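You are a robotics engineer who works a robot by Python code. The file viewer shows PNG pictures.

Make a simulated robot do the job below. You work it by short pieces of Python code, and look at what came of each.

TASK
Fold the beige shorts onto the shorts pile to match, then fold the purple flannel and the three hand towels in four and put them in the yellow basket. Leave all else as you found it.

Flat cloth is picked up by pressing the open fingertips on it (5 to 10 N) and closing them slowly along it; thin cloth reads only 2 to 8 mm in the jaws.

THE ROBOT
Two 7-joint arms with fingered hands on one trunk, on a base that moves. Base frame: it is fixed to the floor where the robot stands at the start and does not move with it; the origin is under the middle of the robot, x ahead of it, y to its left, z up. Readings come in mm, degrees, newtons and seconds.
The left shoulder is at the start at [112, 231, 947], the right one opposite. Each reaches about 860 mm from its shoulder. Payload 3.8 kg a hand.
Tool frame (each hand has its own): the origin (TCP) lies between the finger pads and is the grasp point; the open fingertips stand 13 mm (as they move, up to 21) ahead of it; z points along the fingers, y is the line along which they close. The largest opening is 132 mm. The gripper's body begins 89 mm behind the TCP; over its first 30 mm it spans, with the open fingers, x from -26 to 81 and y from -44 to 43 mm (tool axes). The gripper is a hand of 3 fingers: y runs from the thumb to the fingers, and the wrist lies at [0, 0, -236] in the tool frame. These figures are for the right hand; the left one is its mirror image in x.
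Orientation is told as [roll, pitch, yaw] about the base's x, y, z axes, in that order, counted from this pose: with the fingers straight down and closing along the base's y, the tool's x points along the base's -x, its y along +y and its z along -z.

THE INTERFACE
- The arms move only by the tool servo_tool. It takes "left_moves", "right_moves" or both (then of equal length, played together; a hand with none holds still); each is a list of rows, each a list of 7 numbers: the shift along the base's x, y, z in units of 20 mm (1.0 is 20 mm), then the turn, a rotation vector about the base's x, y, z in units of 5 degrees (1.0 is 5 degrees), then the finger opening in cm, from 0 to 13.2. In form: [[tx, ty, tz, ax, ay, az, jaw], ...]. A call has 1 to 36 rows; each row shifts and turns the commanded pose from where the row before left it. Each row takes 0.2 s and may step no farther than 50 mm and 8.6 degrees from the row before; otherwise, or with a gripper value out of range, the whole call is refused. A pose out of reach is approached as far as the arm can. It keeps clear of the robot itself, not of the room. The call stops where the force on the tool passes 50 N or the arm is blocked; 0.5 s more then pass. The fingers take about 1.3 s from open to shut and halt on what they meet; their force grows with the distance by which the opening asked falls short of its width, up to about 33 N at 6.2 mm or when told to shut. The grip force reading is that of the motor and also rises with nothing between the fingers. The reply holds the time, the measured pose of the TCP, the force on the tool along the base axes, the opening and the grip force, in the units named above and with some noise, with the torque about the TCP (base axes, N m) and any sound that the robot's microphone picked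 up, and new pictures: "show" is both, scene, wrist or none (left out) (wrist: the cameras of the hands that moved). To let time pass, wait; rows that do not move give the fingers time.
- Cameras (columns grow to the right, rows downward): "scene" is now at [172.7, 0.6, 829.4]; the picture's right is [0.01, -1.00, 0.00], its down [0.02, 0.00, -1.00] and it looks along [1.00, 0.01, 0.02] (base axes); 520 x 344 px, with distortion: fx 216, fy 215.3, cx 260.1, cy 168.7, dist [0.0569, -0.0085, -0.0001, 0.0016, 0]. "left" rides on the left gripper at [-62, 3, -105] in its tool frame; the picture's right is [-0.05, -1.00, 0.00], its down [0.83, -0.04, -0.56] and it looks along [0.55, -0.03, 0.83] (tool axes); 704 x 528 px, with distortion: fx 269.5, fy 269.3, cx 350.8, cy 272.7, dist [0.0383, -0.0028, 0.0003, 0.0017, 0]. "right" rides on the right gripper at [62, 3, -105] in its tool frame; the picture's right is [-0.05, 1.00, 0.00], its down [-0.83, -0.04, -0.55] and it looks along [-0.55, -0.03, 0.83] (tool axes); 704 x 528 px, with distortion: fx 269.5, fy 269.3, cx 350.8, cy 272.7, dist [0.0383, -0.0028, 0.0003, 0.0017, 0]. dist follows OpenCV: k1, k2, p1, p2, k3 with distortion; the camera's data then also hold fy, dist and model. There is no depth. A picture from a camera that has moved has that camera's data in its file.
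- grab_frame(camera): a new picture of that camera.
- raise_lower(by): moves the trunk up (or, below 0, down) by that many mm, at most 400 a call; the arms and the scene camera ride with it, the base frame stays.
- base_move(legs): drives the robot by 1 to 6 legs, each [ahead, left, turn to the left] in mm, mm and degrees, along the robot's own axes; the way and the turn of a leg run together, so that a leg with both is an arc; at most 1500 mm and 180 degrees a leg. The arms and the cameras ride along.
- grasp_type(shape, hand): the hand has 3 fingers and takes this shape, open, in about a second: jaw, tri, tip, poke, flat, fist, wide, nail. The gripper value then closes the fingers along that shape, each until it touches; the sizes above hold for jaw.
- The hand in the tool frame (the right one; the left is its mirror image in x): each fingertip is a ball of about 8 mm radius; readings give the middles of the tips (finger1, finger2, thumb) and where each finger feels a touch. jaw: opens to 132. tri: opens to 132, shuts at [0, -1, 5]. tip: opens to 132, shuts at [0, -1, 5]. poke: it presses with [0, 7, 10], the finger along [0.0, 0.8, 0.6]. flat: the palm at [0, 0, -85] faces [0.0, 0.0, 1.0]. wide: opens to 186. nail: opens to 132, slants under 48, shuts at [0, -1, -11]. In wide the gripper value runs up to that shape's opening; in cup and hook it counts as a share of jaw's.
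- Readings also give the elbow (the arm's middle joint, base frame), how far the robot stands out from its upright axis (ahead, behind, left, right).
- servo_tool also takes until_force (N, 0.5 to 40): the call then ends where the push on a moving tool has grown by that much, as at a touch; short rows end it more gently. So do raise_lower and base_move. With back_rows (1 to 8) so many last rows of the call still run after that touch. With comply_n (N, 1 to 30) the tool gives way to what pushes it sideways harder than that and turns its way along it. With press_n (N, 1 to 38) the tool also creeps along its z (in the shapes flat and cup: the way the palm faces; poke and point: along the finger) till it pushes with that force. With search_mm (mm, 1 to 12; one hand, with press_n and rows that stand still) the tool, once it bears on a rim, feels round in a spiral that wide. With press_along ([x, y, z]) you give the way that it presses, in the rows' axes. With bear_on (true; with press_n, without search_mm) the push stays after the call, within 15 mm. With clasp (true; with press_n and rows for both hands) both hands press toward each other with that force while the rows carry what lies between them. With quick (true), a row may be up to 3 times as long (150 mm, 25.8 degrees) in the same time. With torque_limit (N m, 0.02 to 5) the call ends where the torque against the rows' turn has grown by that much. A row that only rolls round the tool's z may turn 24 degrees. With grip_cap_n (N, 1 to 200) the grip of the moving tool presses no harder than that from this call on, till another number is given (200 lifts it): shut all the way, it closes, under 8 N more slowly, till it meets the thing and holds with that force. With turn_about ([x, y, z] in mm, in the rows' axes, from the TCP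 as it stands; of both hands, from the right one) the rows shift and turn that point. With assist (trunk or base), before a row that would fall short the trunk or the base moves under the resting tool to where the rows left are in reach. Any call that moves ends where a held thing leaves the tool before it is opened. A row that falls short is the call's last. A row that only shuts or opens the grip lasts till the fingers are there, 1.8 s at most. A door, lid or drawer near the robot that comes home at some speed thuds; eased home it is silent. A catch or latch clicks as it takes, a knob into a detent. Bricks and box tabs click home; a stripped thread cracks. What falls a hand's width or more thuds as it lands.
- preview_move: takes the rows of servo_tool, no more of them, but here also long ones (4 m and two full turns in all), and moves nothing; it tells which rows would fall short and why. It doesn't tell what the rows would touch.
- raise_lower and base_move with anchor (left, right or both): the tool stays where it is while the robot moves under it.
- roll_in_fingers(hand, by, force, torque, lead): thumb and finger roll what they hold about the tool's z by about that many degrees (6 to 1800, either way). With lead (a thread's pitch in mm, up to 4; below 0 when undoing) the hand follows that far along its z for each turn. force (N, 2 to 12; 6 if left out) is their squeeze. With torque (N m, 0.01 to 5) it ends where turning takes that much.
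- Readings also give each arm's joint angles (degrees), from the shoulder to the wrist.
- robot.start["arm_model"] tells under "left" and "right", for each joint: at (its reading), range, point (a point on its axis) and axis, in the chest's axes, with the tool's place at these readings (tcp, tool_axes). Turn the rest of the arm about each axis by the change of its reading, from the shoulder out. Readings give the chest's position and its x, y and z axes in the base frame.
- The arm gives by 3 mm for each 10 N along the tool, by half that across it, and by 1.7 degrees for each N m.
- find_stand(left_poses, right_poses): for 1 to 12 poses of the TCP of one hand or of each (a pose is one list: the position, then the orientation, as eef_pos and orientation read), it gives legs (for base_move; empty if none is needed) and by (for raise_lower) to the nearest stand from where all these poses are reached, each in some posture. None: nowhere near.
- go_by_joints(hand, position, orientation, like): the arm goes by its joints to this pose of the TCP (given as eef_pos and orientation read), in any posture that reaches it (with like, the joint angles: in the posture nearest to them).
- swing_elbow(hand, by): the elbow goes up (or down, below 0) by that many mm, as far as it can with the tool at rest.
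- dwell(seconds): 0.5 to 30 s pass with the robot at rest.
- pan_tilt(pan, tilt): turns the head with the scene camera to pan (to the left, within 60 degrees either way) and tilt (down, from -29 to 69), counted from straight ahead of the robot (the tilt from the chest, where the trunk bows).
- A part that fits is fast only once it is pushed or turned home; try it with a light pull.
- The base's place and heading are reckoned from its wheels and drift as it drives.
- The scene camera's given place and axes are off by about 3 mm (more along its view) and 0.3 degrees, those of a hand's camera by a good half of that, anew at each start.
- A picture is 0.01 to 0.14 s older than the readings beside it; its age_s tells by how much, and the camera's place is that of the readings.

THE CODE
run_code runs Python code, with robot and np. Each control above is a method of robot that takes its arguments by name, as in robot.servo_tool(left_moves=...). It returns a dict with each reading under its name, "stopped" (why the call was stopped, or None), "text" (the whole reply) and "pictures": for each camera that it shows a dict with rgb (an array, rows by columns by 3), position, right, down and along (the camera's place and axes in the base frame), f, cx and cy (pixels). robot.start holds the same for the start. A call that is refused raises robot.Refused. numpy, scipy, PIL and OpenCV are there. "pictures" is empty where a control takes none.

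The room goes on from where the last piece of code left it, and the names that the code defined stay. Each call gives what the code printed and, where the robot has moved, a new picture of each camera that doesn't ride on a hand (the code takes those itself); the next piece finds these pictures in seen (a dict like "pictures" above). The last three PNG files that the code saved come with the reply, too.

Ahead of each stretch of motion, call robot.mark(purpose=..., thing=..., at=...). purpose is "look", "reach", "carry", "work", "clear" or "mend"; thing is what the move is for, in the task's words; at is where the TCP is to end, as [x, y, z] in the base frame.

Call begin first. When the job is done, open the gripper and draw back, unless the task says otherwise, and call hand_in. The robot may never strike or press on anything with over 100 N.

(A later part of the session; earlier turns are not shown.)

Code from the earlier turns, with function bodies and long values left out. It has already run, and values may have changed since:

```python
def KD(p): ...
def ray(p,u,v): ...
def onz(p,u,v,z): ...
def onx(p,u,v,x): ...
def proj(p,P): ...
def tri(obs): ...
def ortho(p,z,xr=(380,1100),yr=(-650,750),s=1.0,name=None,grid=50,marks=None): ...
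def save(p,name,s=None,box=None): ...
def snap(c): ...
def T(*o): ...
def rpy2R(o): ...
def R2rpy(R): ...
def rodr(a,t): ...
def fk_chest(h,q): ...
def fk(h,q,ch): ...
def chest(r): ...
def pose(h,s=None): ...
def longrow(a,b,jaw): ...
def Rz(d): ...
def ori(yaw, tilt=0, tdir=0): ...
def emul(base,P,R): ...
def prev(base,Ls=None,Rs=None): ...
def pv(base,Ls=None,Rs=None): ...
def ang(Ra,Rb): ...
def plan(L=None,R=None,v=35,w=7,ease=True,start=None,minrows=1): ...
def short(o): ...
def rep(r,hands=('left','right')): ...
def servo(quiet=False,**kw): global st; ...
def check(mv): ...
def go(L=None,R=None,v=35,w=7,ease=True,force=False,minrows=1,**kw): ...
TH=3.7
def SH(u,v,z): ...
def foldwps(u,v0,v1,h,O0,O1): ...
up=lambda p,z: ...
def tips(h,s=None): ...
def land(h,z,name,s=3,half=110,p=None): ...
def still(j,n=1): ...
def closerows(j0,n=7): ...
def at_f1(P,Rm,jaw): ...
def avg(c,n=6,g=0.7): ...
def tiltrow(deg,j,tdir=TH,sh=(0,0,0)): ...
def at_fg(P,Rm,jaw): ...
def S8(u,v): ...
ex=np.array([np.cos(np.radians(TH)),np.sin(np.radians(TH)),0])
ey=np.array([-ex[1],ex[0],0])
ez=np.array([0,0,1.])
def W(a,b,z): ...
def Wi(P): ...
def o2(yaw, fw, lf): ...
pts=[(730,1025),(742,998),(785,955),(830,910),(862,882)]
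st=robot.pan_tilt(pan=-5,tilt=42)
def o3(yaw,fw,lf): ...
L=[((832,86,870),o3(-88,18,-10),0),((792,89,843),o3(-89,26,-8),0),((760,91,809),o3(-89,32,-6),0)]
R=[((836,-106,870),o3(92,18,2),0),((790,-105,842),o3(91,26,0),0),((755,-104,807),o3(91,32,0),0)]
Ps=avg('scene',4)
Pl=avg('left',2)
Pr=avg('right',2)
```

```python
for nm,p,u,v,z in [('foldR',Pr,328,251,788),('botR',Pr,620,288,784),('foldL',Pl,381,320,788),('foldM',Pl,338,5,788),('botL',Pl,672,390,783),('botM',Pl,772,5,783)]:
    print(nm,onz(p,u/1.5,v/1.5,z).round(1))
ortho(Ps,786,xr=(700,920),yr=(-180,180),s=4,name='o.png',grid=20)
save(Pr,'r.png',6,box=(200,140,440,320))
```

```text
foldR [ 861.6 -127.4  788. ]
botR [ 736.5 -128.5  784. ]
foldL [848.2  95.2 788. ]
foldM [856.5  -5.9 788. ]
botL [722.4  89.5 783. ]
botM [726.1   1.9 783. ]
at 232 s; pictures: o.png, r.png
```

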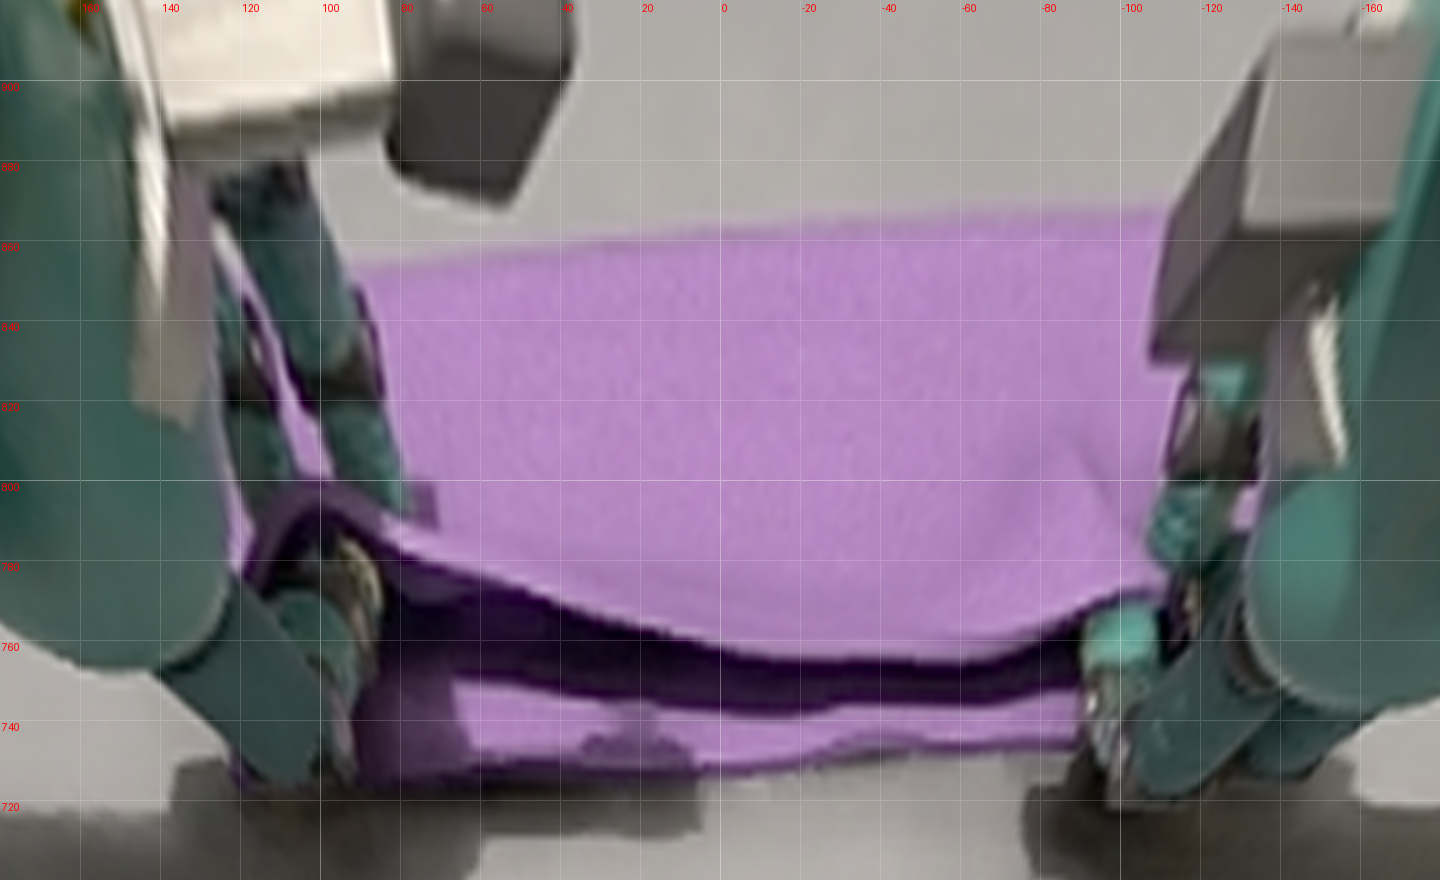

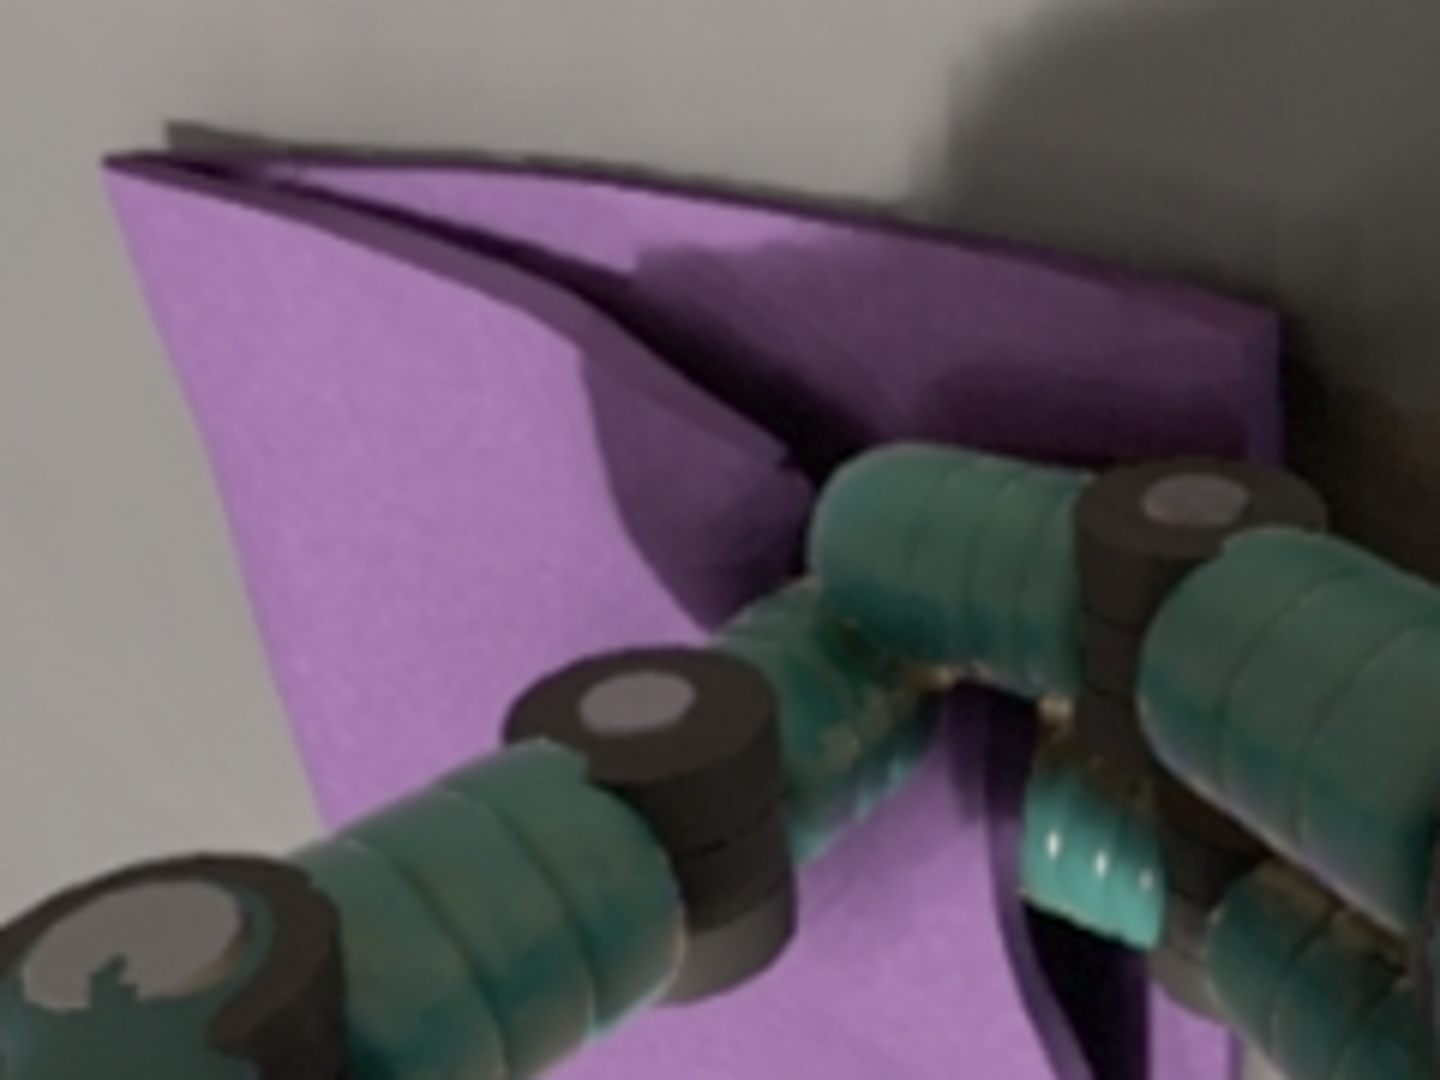

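```python
robot.mark(purpose='clear',thing='purple flannel',at=[700,170,930])
go(L=[((757,92,814),None,3.0),((735,98,816),None,4.0),((712,115,850),None,4.5),((700,170,930),o3(-70,20,-15),4.5)],
   R=[((752,-105,811),None,3.0),((730,-114,813),None,4.0),((712,-125,850),o3(88,28,0),4.5),((745,-100,915),o3(45,15,8),4.5)],v=25,minrows=14)
Ps=avg('scene',4)
save(Ps,'s.png',6,box=(140,80,390,230));ortho(Ps,787,xr=(680,920),yr=(-180,180),s=4,name='o.png',grid=20)
```

```text
t 235.7 stopped: None
  left [699.6, 169.5, 930.4] [14.4, -20.5, -72.5] F [0.2, -0.8, 0.3] open 45.2 grip 0.1 q [89, 75, -87, 135, -113, 55, -76]
  right [747.5, -98.2, 916.2] [-5.1, -16.1, 45.8] F [-0.4, 0.1, 0.8] open 43.2 grip 0.1 q [77, 60, -69, 124, 69, -78, -49]
  > left joints allow a turn about the tool's z of: [100.0, -280.0]
  > right joints allow a turn about the tool's z of: [240.0, -130.0]
at 236 s; pictures: scene, s.png, o.png
```

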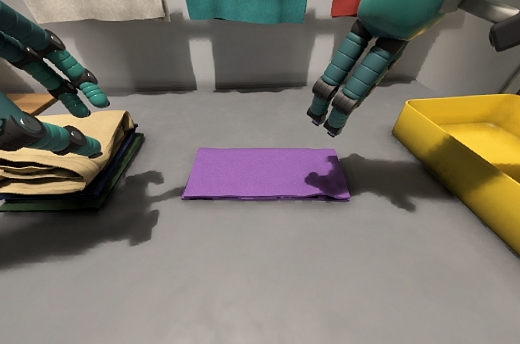

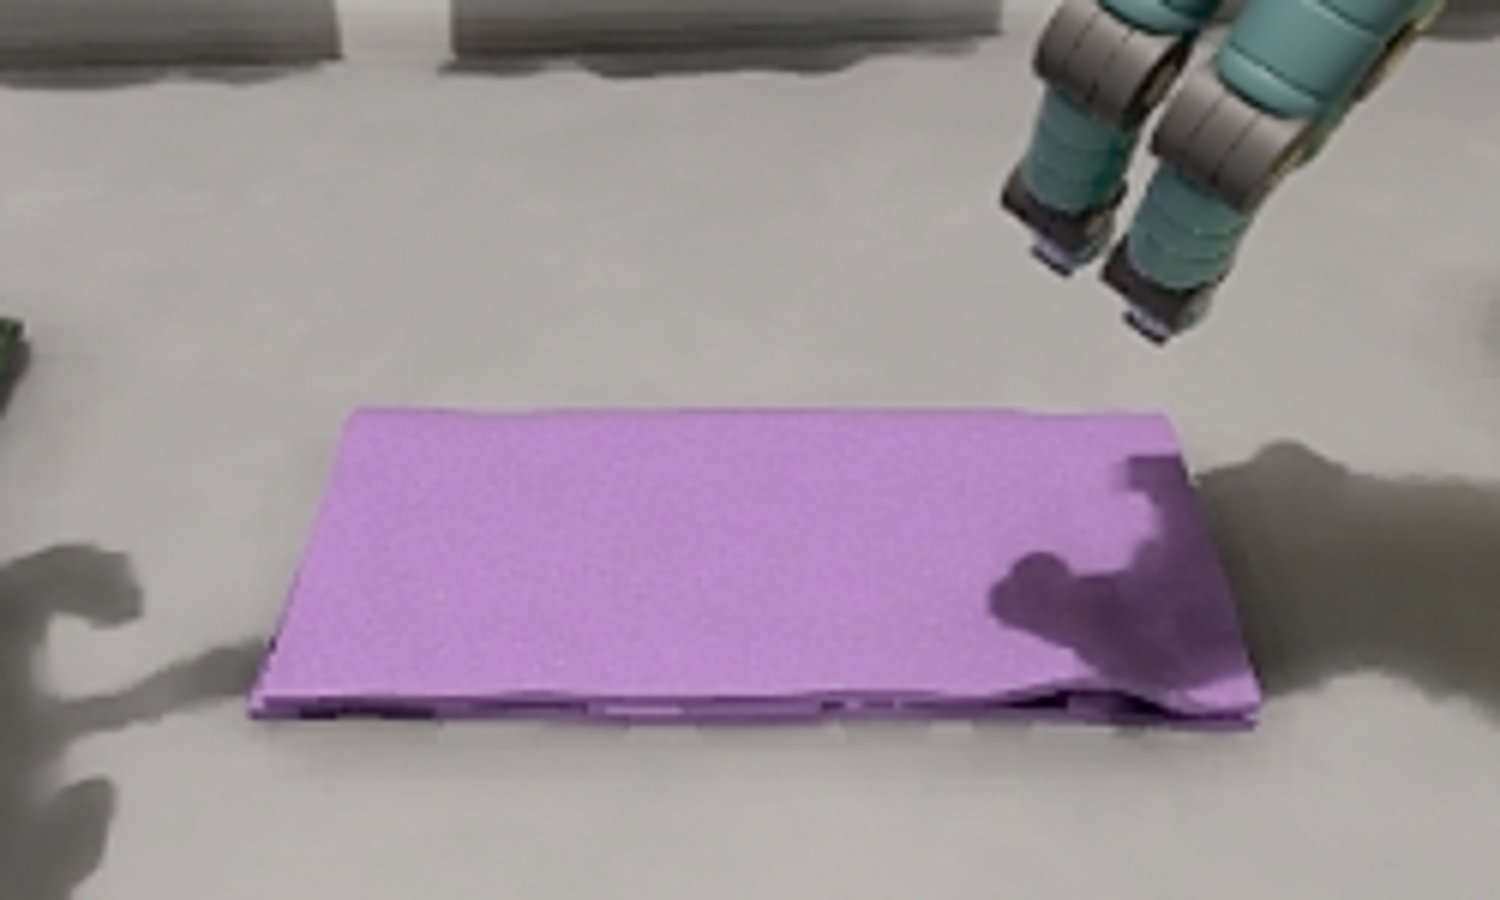

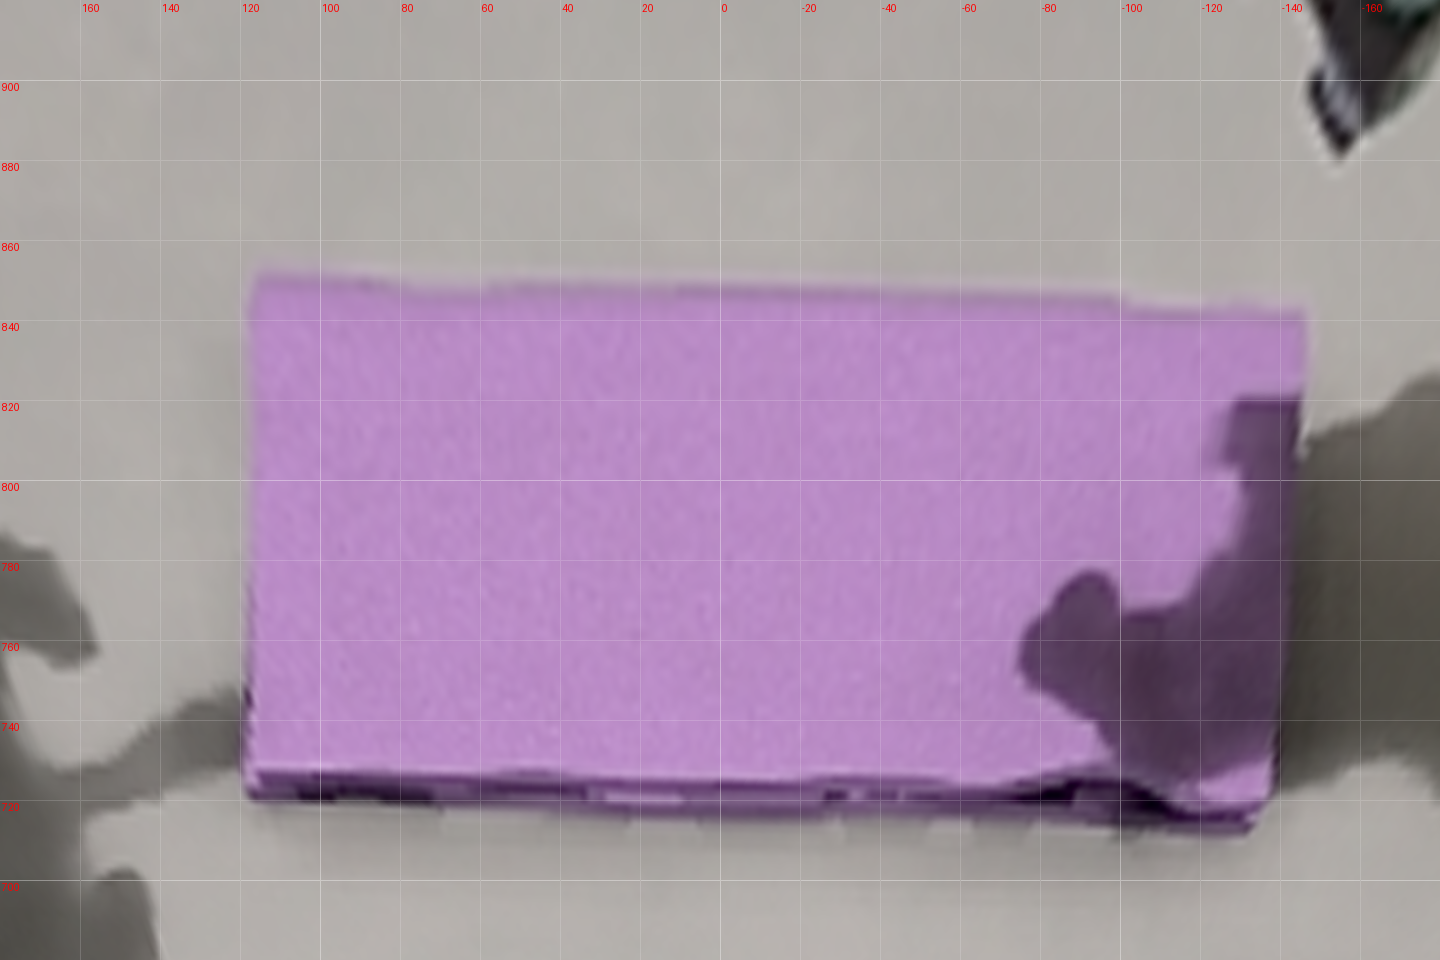

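```python
robot.mark(purpose='reach',thing='purple flannel',at=[784,-12,800])
go(R=[((778,-30,865),o3(12,4,2),4.4),((784,-12,812),ori(-2),4.4)],v=30)
land('right',788,'o.png',s=4,half=120)
print(tips('right'))
```

```text
t 238.1 stopped: None
  right [783.7, -14.2, 812.2] [-0.2, -0.2, -2.3] F [0.5, 0.3, 0.4] open 43.2 grip 0.0 q [76, 31, -71, 85, 73, -84, -16]
  > right joints allow a turn about the tool's z of: [210.0, -150.0]
[[772.1  16.3 807.3]
 [797.1  15.4 805.6]
 [782.3 -45.  808.7]]
at 238 s; pictures: scene, o.png
```

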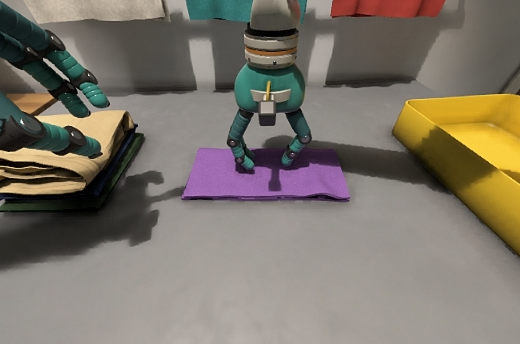

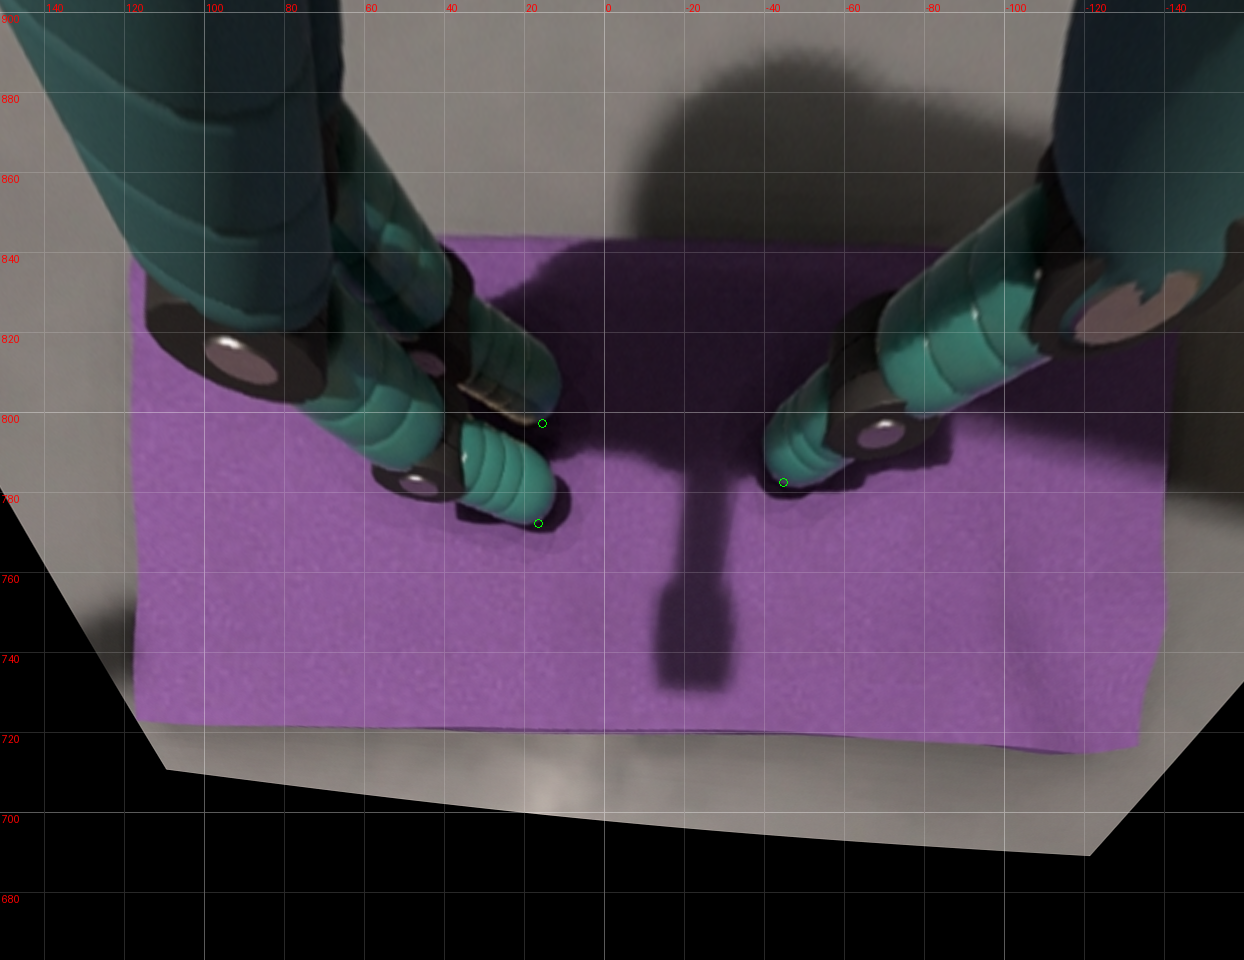

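```python
robot.mark(purpose='work',thing='purple flannel',at=[782,-11,798])
servo(right_moves=[[-1/20,3/20,-8/20,0,0,0,4.4]]+still(4.4,5),press_n=8,press_along=[0,0,-1],bear_on=True)
print(st['right_torque'],st['right_wrist_force'],st['right_fingertips'],[l for l in st['text'].split('\n') if 'touch' in l or 'press' in l])
```

```text
t 239.5 stopped: None
  right [781.6, -9.9, 799.3] [-0.1, -0.2, -2.3] F [0.1, -1.2, 7.2] open 45.4 grip 0.0 q [75, 30, -72, 84, 71, -83, -16]
  > right joints allow a turn about the tool's z of: [220.0, -150.0]
[0.07, 0.01, 0.02] [0.1, -1.2, 7.2] [[12.3, 30.3, 4.2], [-12.1, 28.8, 4.8], [0.2, -30.8, 3.6]] ['right_still pressing with: 8']
at 240 s; pictures: scene
```

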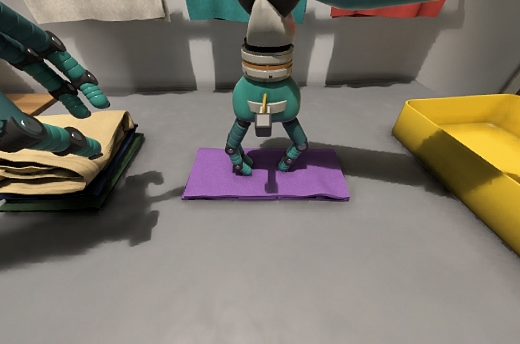

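```python
rows=[tiltrow(-0.15,j,88) for j in np.linspace(4.4,0,8)[1:]]+still(0,2)
servo(right_moves=rows,press_n=8,press_along=[0,0,-1],grip_cap_n=14)
Ps=avg('scene',4); Pr=avg('right',2)
save(Ps,'s.png',7,box=(160,100,370,230));save(Pr,'r.png',2);print(st['right_fingertips'])
```

```text
t 241.8 stopped: None
  right [782.6, -7.8, 798.0] [-0.5, -0.2, -2.2] F [-0.3, 1.3, 9.2] open 16.4 grip 13.8 q [75, 29, -72, 83, 71, -84, -16]
  > right joints allow a turn about the tool's z of: [220.0, -150.0]
[[12.0, 12.6, 4.1], [-11.8, 11.6, 3.1], [0.0, -12.3, 1.0]]
at 242 s; pictures: scene, s.png, r.png
```

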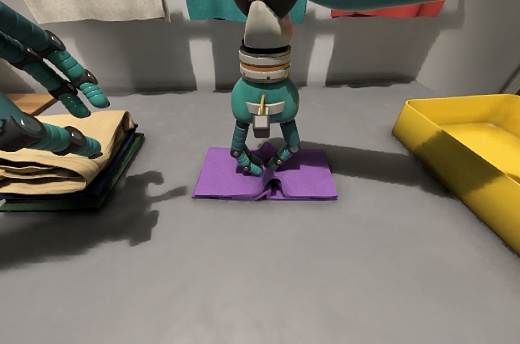

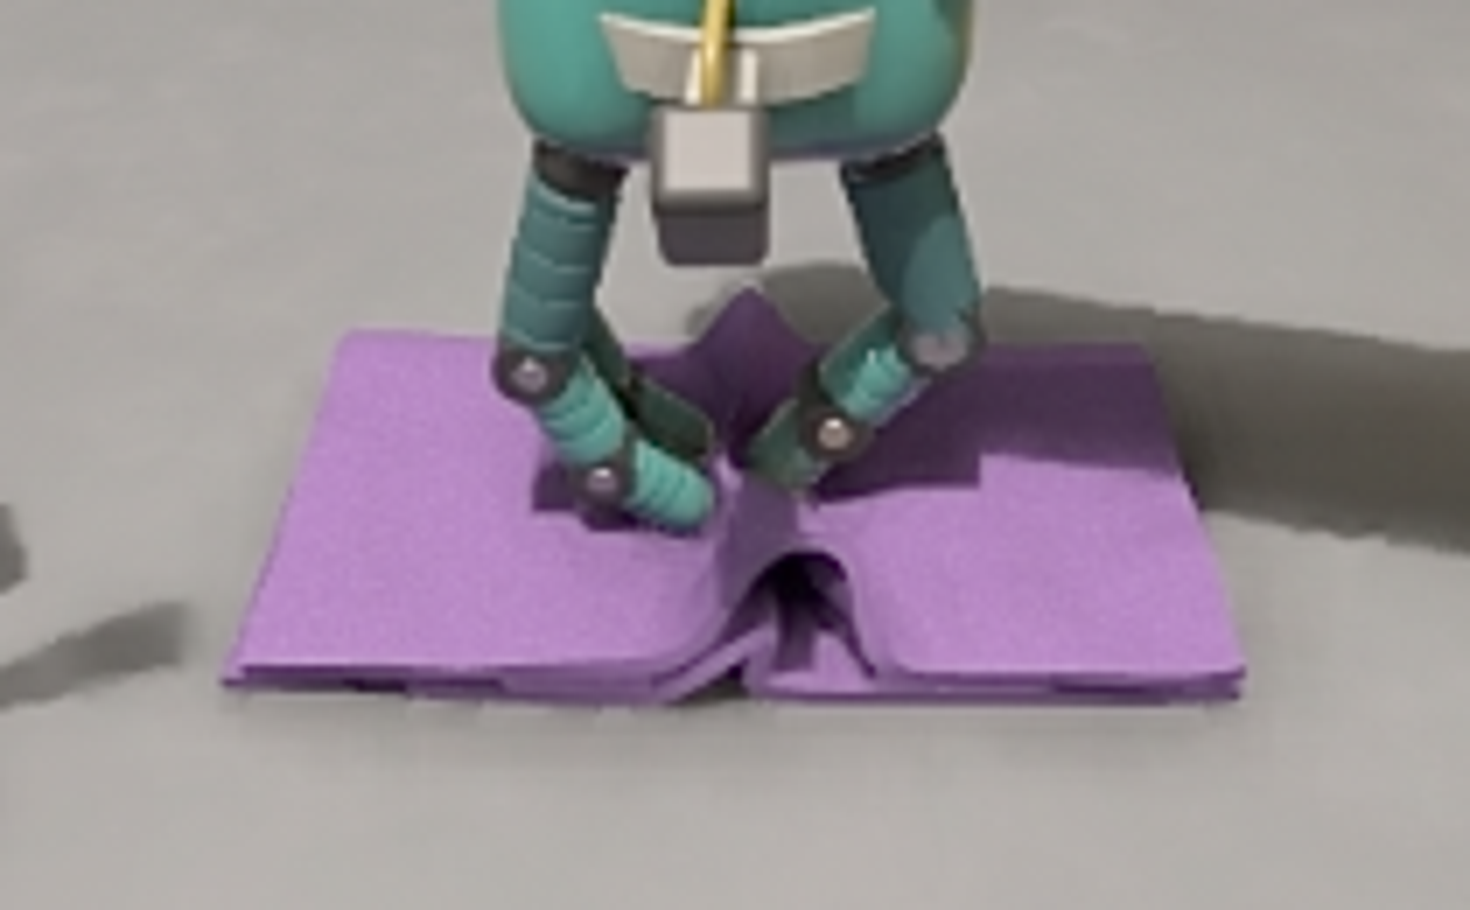

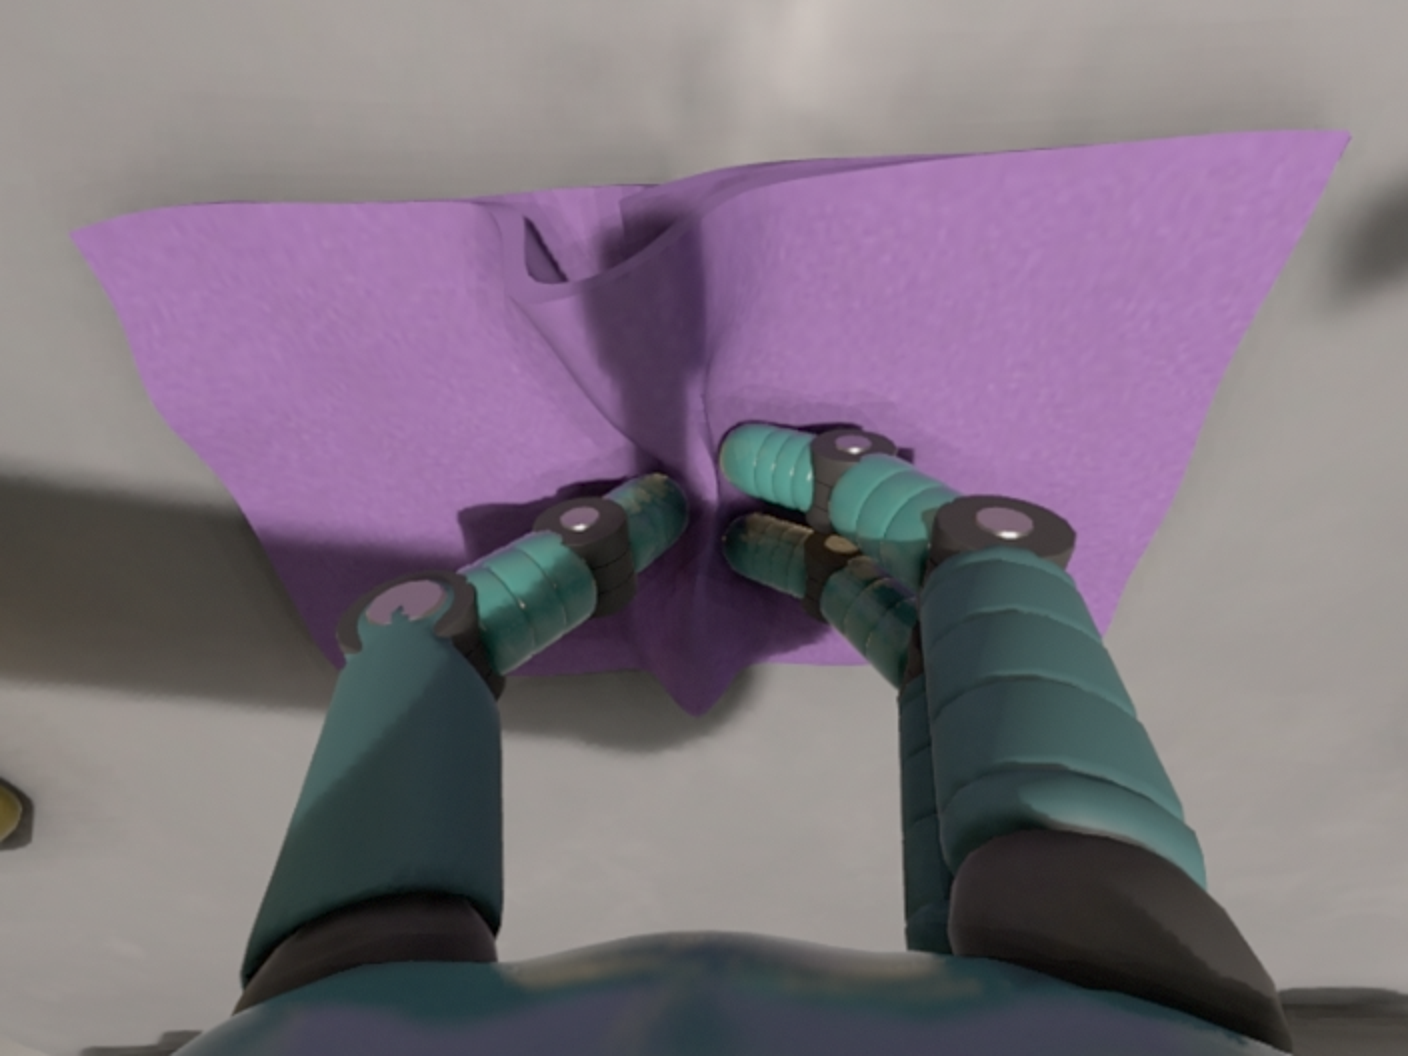

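```python
robot.mark(purpose='carry',thing='purple flannel',at=[783,-10,860])
go(R=[((783,-10,860),ori(-2),0)],v=14)
Ps=avg('scene',4); Pl=avg('left',2)
save(Ps,'s.png',7,box=(160,80,370,230));save(Pl,'l.png',2);print(st['right_fingertips'])
```

```text
t 243.7 stopped: None
  right [782.2, -12.1, 855.8] [-0.7, 0.2, -2.2] F [-0.9, -0.1, 0.2] open 9.2 grip 13.8 q [79, 32, -68, 87, 76, -89, -14]
  > right joints allow a turn about the tool's z of: [200.0, -160.0]
[[11.4, 8.3, 3.2], [-11.8, 11.6, 3.9], [-0.1, -11.5, 2.5]]
at 244 s; pictures: scene, s.png, l.png
```

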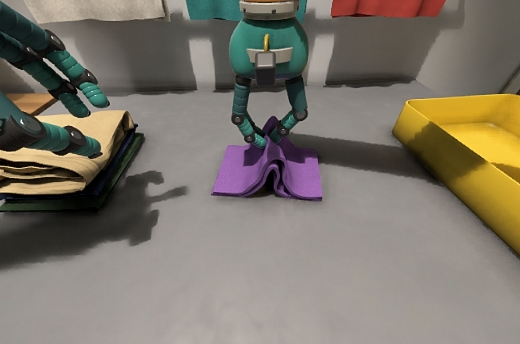

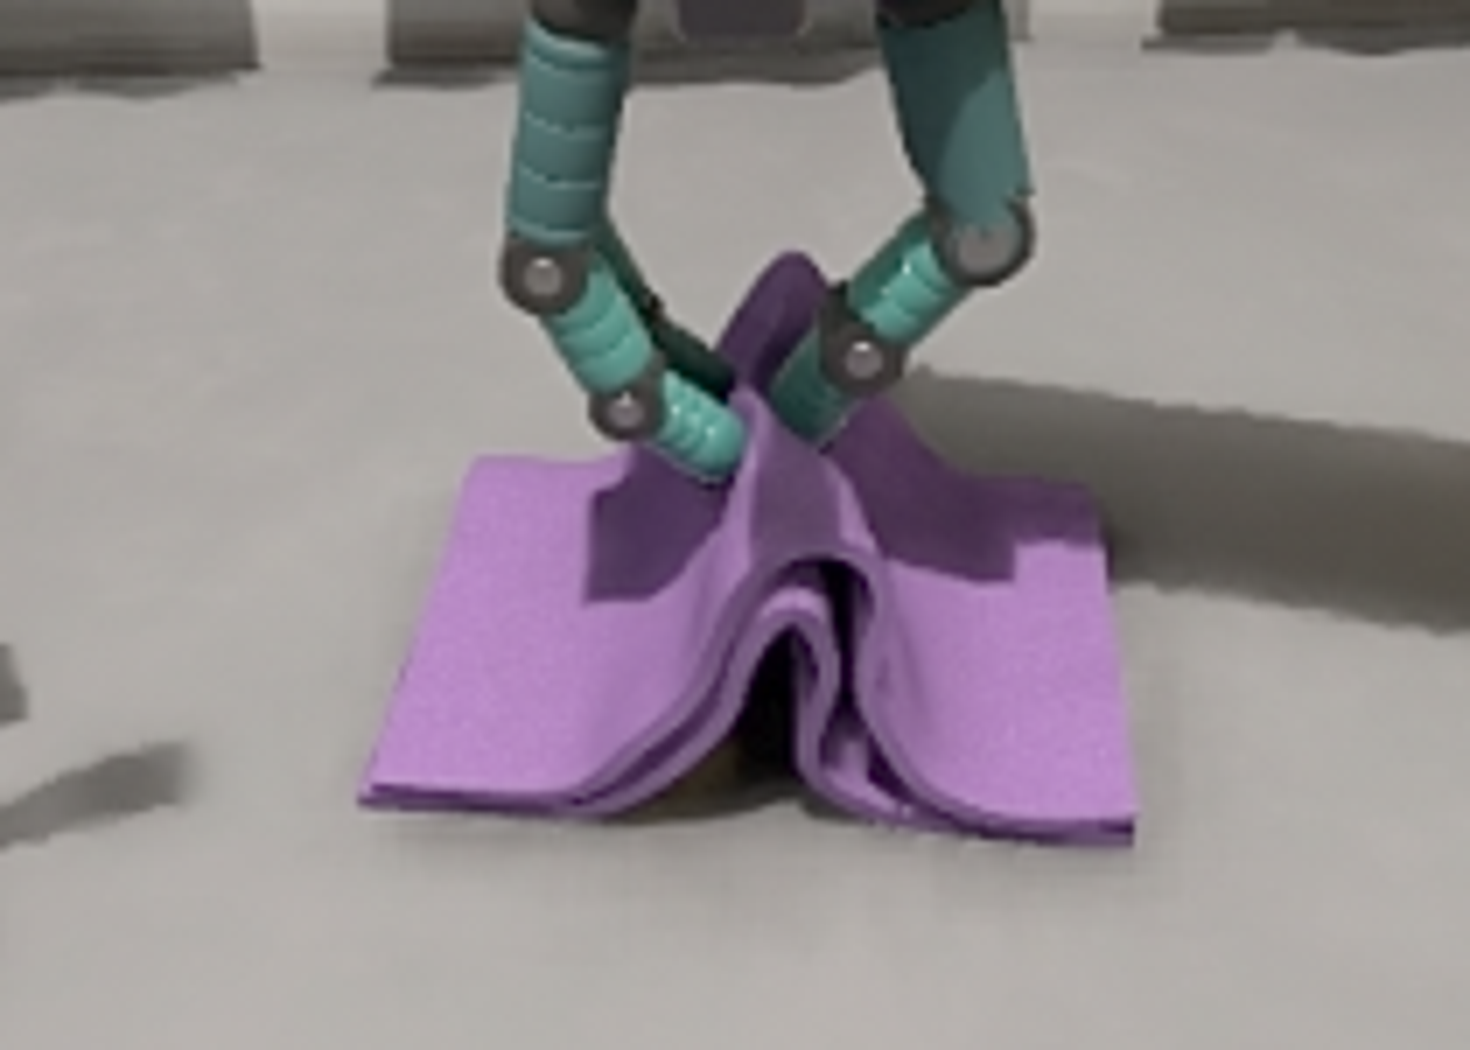

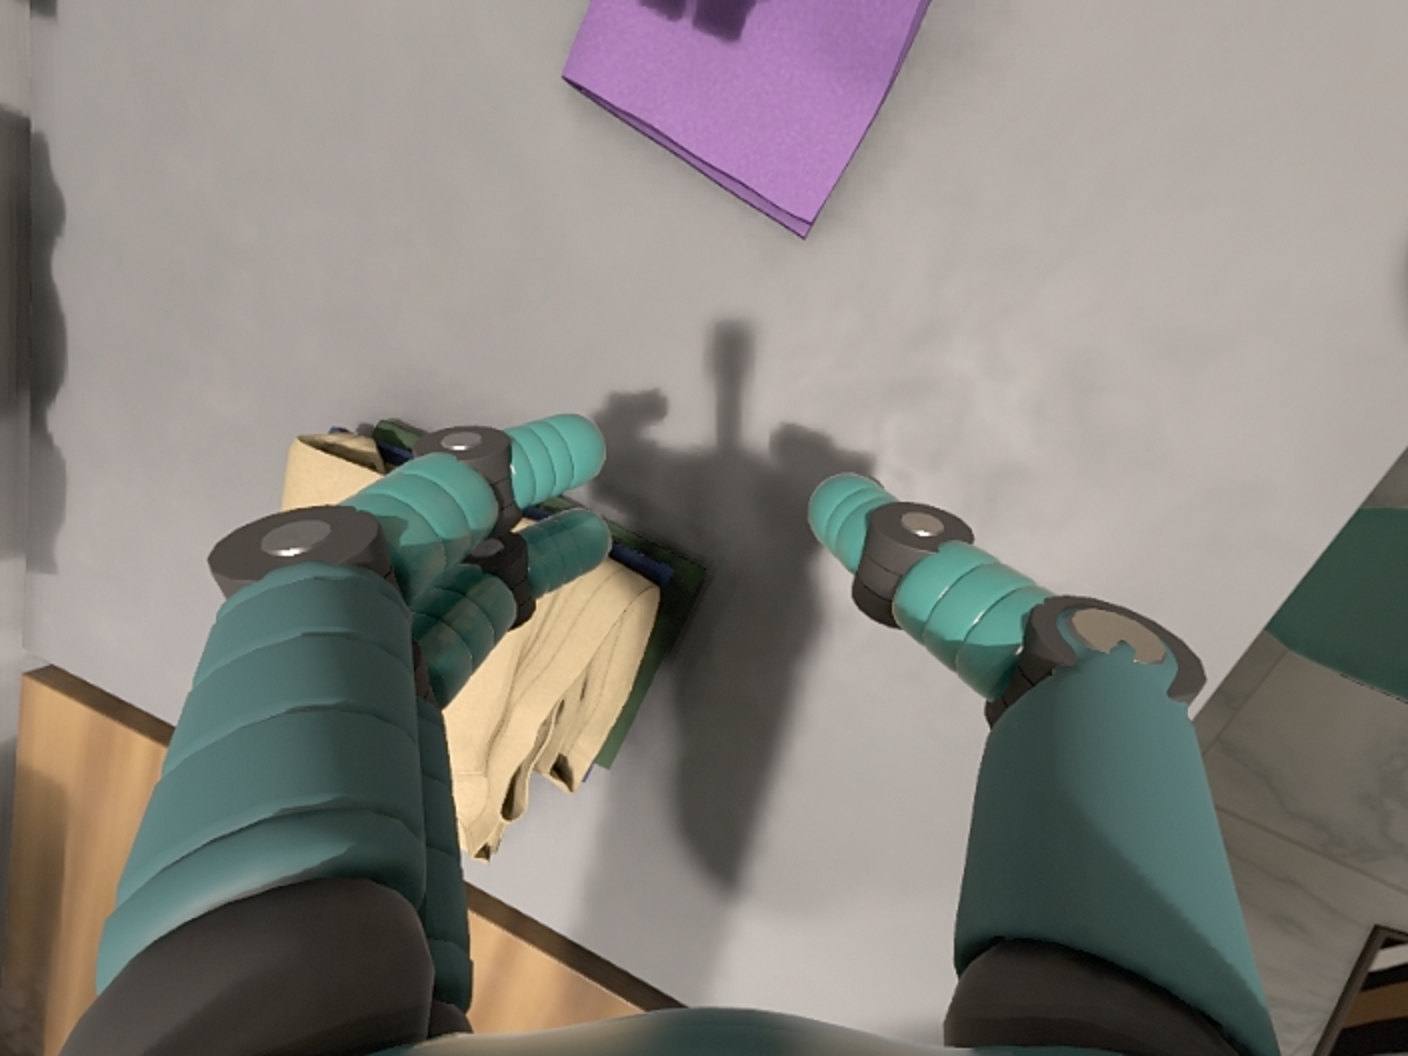

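```python
robot.mark(purpose='carry',thing='purple flannel',at=[815,-170,1000])
Rw=[((785,-14,925),o3(-8,10,0),0),((795,-70,975),o3(-40,20,0),0),((815,-170,1000),o2(-90,25,0),0)]
go(R=Rw,v=25,w=6)
st=robot.pan_tilt(pan=-38,tilt=32)
Ps=avg('scene',4); Pr=avg('right',2)
save(Ps,'s.png',3);save(Pr,'r.png',2);print(st['right_fingertips'])
```

```text
t 248.0 stopped: None
  right [814.8, -169.0, 999.6] [25.3, 0.0, -86.3] F [-0.2, -0.7, 0.4] open 7.5 grip 13.8 q [70, 63, -47, 120, 65, -93, 67]
  > right joints allow a turn about the tool's z of: [120.0, -240.0]
[[13.0, 7.5, 3.6], [-12.7, 10.5, 4.7], [-0.1, -10.0, 2.4]]
at 250 s; pictures: scene, s.png, r.png
```

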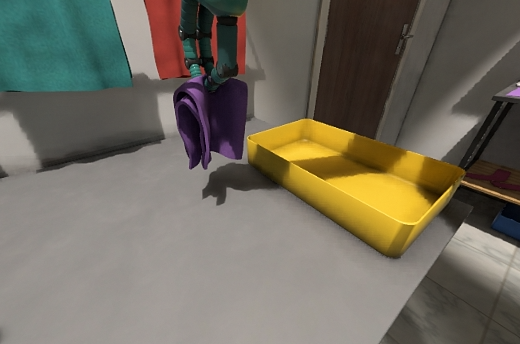

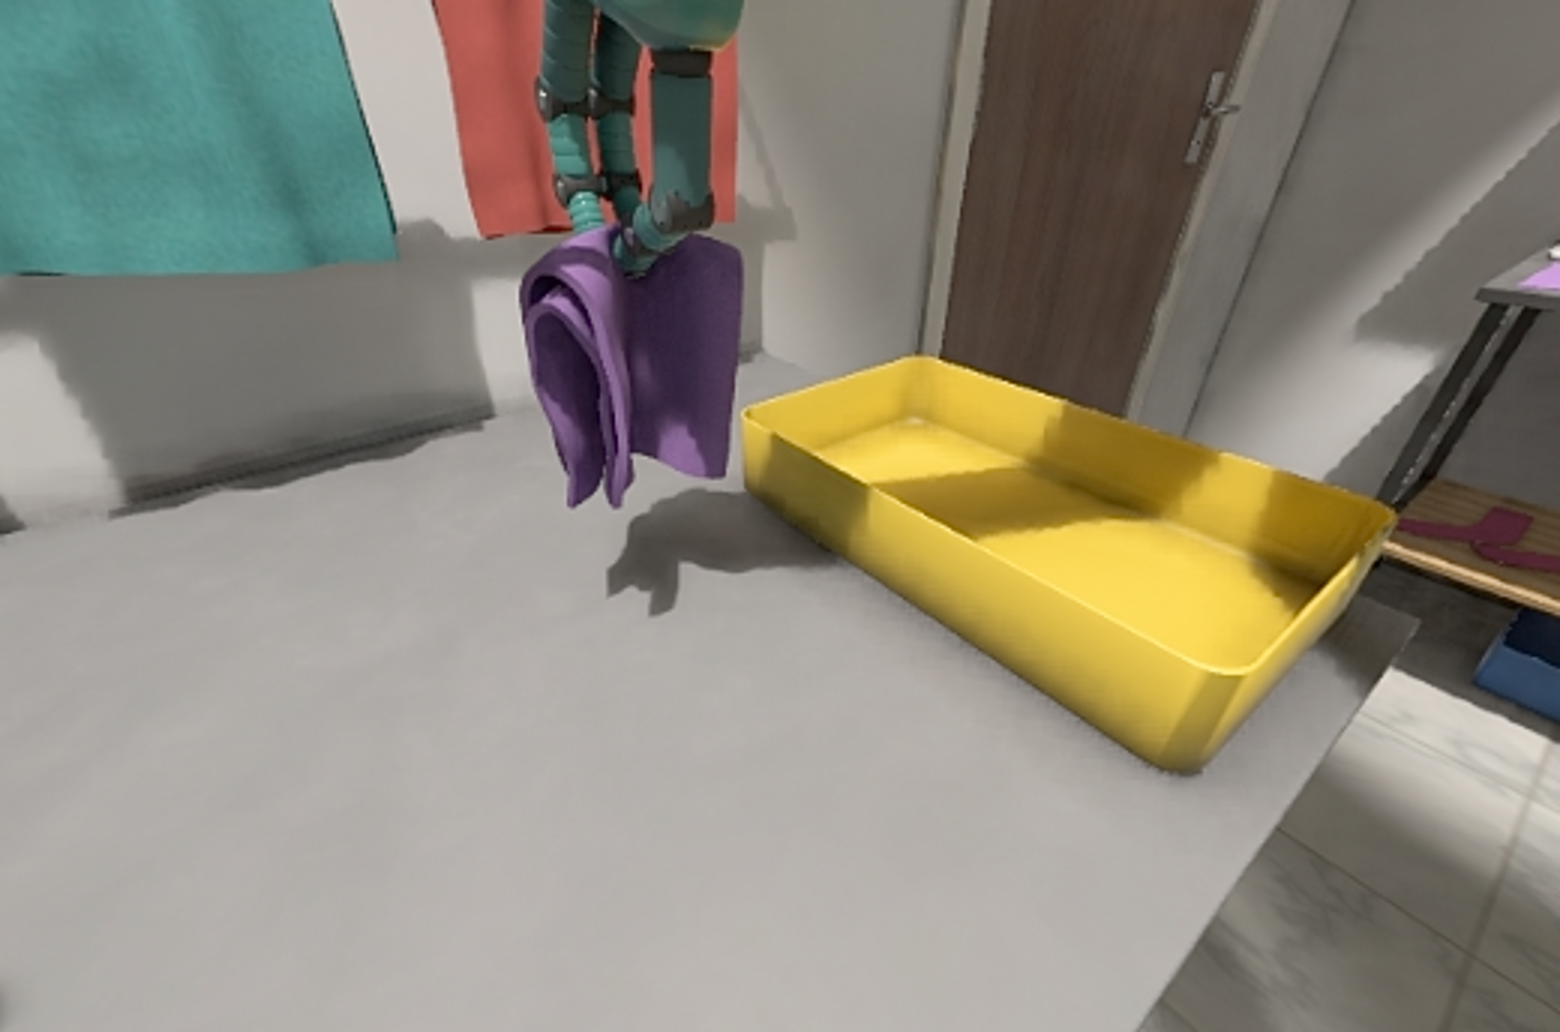

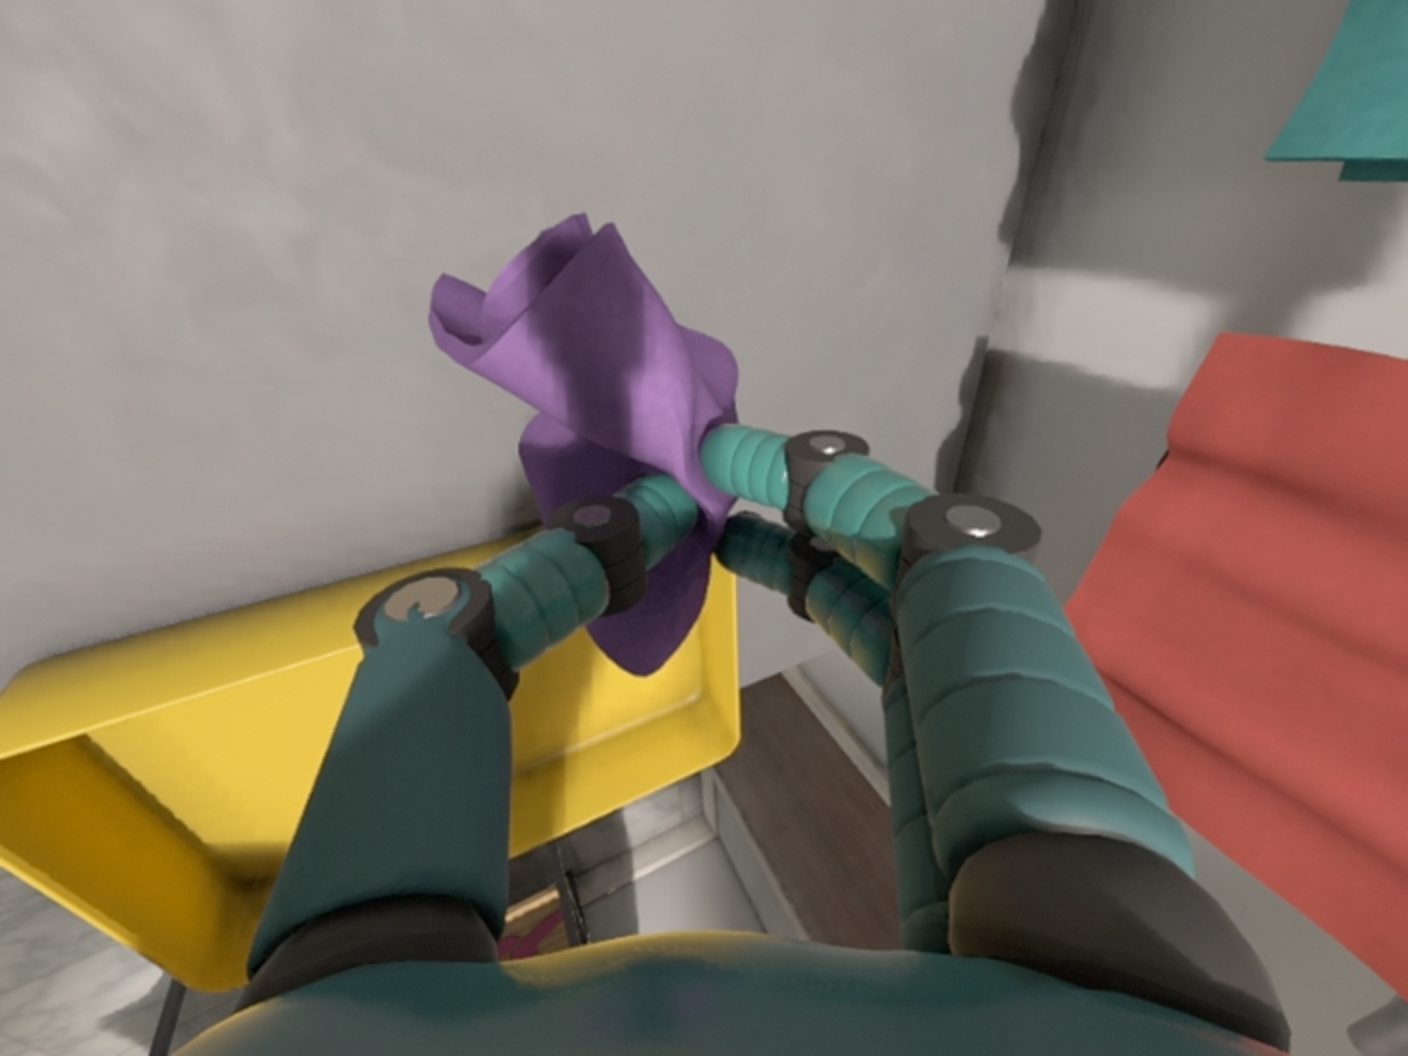

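```python
a=T((Ps,920,355,3),(Pr,735,752,2));b=T((Ps,1393,513,3),(Pr,195,987,2));c=T((Ps,915,422,3),(Pr,697,697,2));d=T((Ps,1175,772,3),(Pr,30,665,2))
zr=(a[2]+b[2])/2
for nm,(u,v) in dict(FL=(745,411),FLb=(760,403),Fr=(905,357),Rf=(945,362),Rn=(1375,502),NR=(1396,520),NL=(1255,663),Ln=(1195,665),Lf=(752,420)).items(): print(nm,Wi(onz(Ps,u/3,v/3,zr)))
for nm,(u,v) in dict(fl=(815,450),fr=(915,420),rn=(1318,585)).items(): print(nm,Wi(onz(Ps,u/3,v/3,c[2])))
ortho(Ps,zr,xr=(500,1000),yr=(-600,-220),s=2,name='o.png')
print(T((Ps,572,507,3),(Pr,583,215,2)),T((Ps,617,507,3),(Pr,445,275,2)))
```

```text
[ 922.2 -497.5  848.7] [0.1 0.1]
[ 567.3 -503.8  851.1] [2.3 3.7]
[ 919.3 -499.6  779.7] [0.1 0.2]
[ 558.9 -313.7  776.1] [2.5 3.8]
FL [ 881.9 -346.2  849.9]
FLb [ 887.4 -365.   849.9]
Fr [ 891.1 -538.3  849.9]
Rf [ 858.4 -556.6  849.9]
Rn [ 543.3 -556.5  849.9]
NR [ 530.2 -541.9  849.9]
NL [ 530.2 -361.5  849.9]
Ln [ 544.5 -340.5  849.9]
Lf [ 864.7 -340.5  849.9]
fl [ 900.1 -436.9  779.7]
fr [ 888.2 -560.7  779.7]
rn [ 548.1 -566.7  779.7]
[ 832.5 -121.2  854.9] [3.2 7.8]
[ 779.  -134.2  878.4] [1.  2.5]
[ 832.5 -121.2  854.9] [ 779.  -134.2  878.4]
at 250 s; pictures: o.png
```

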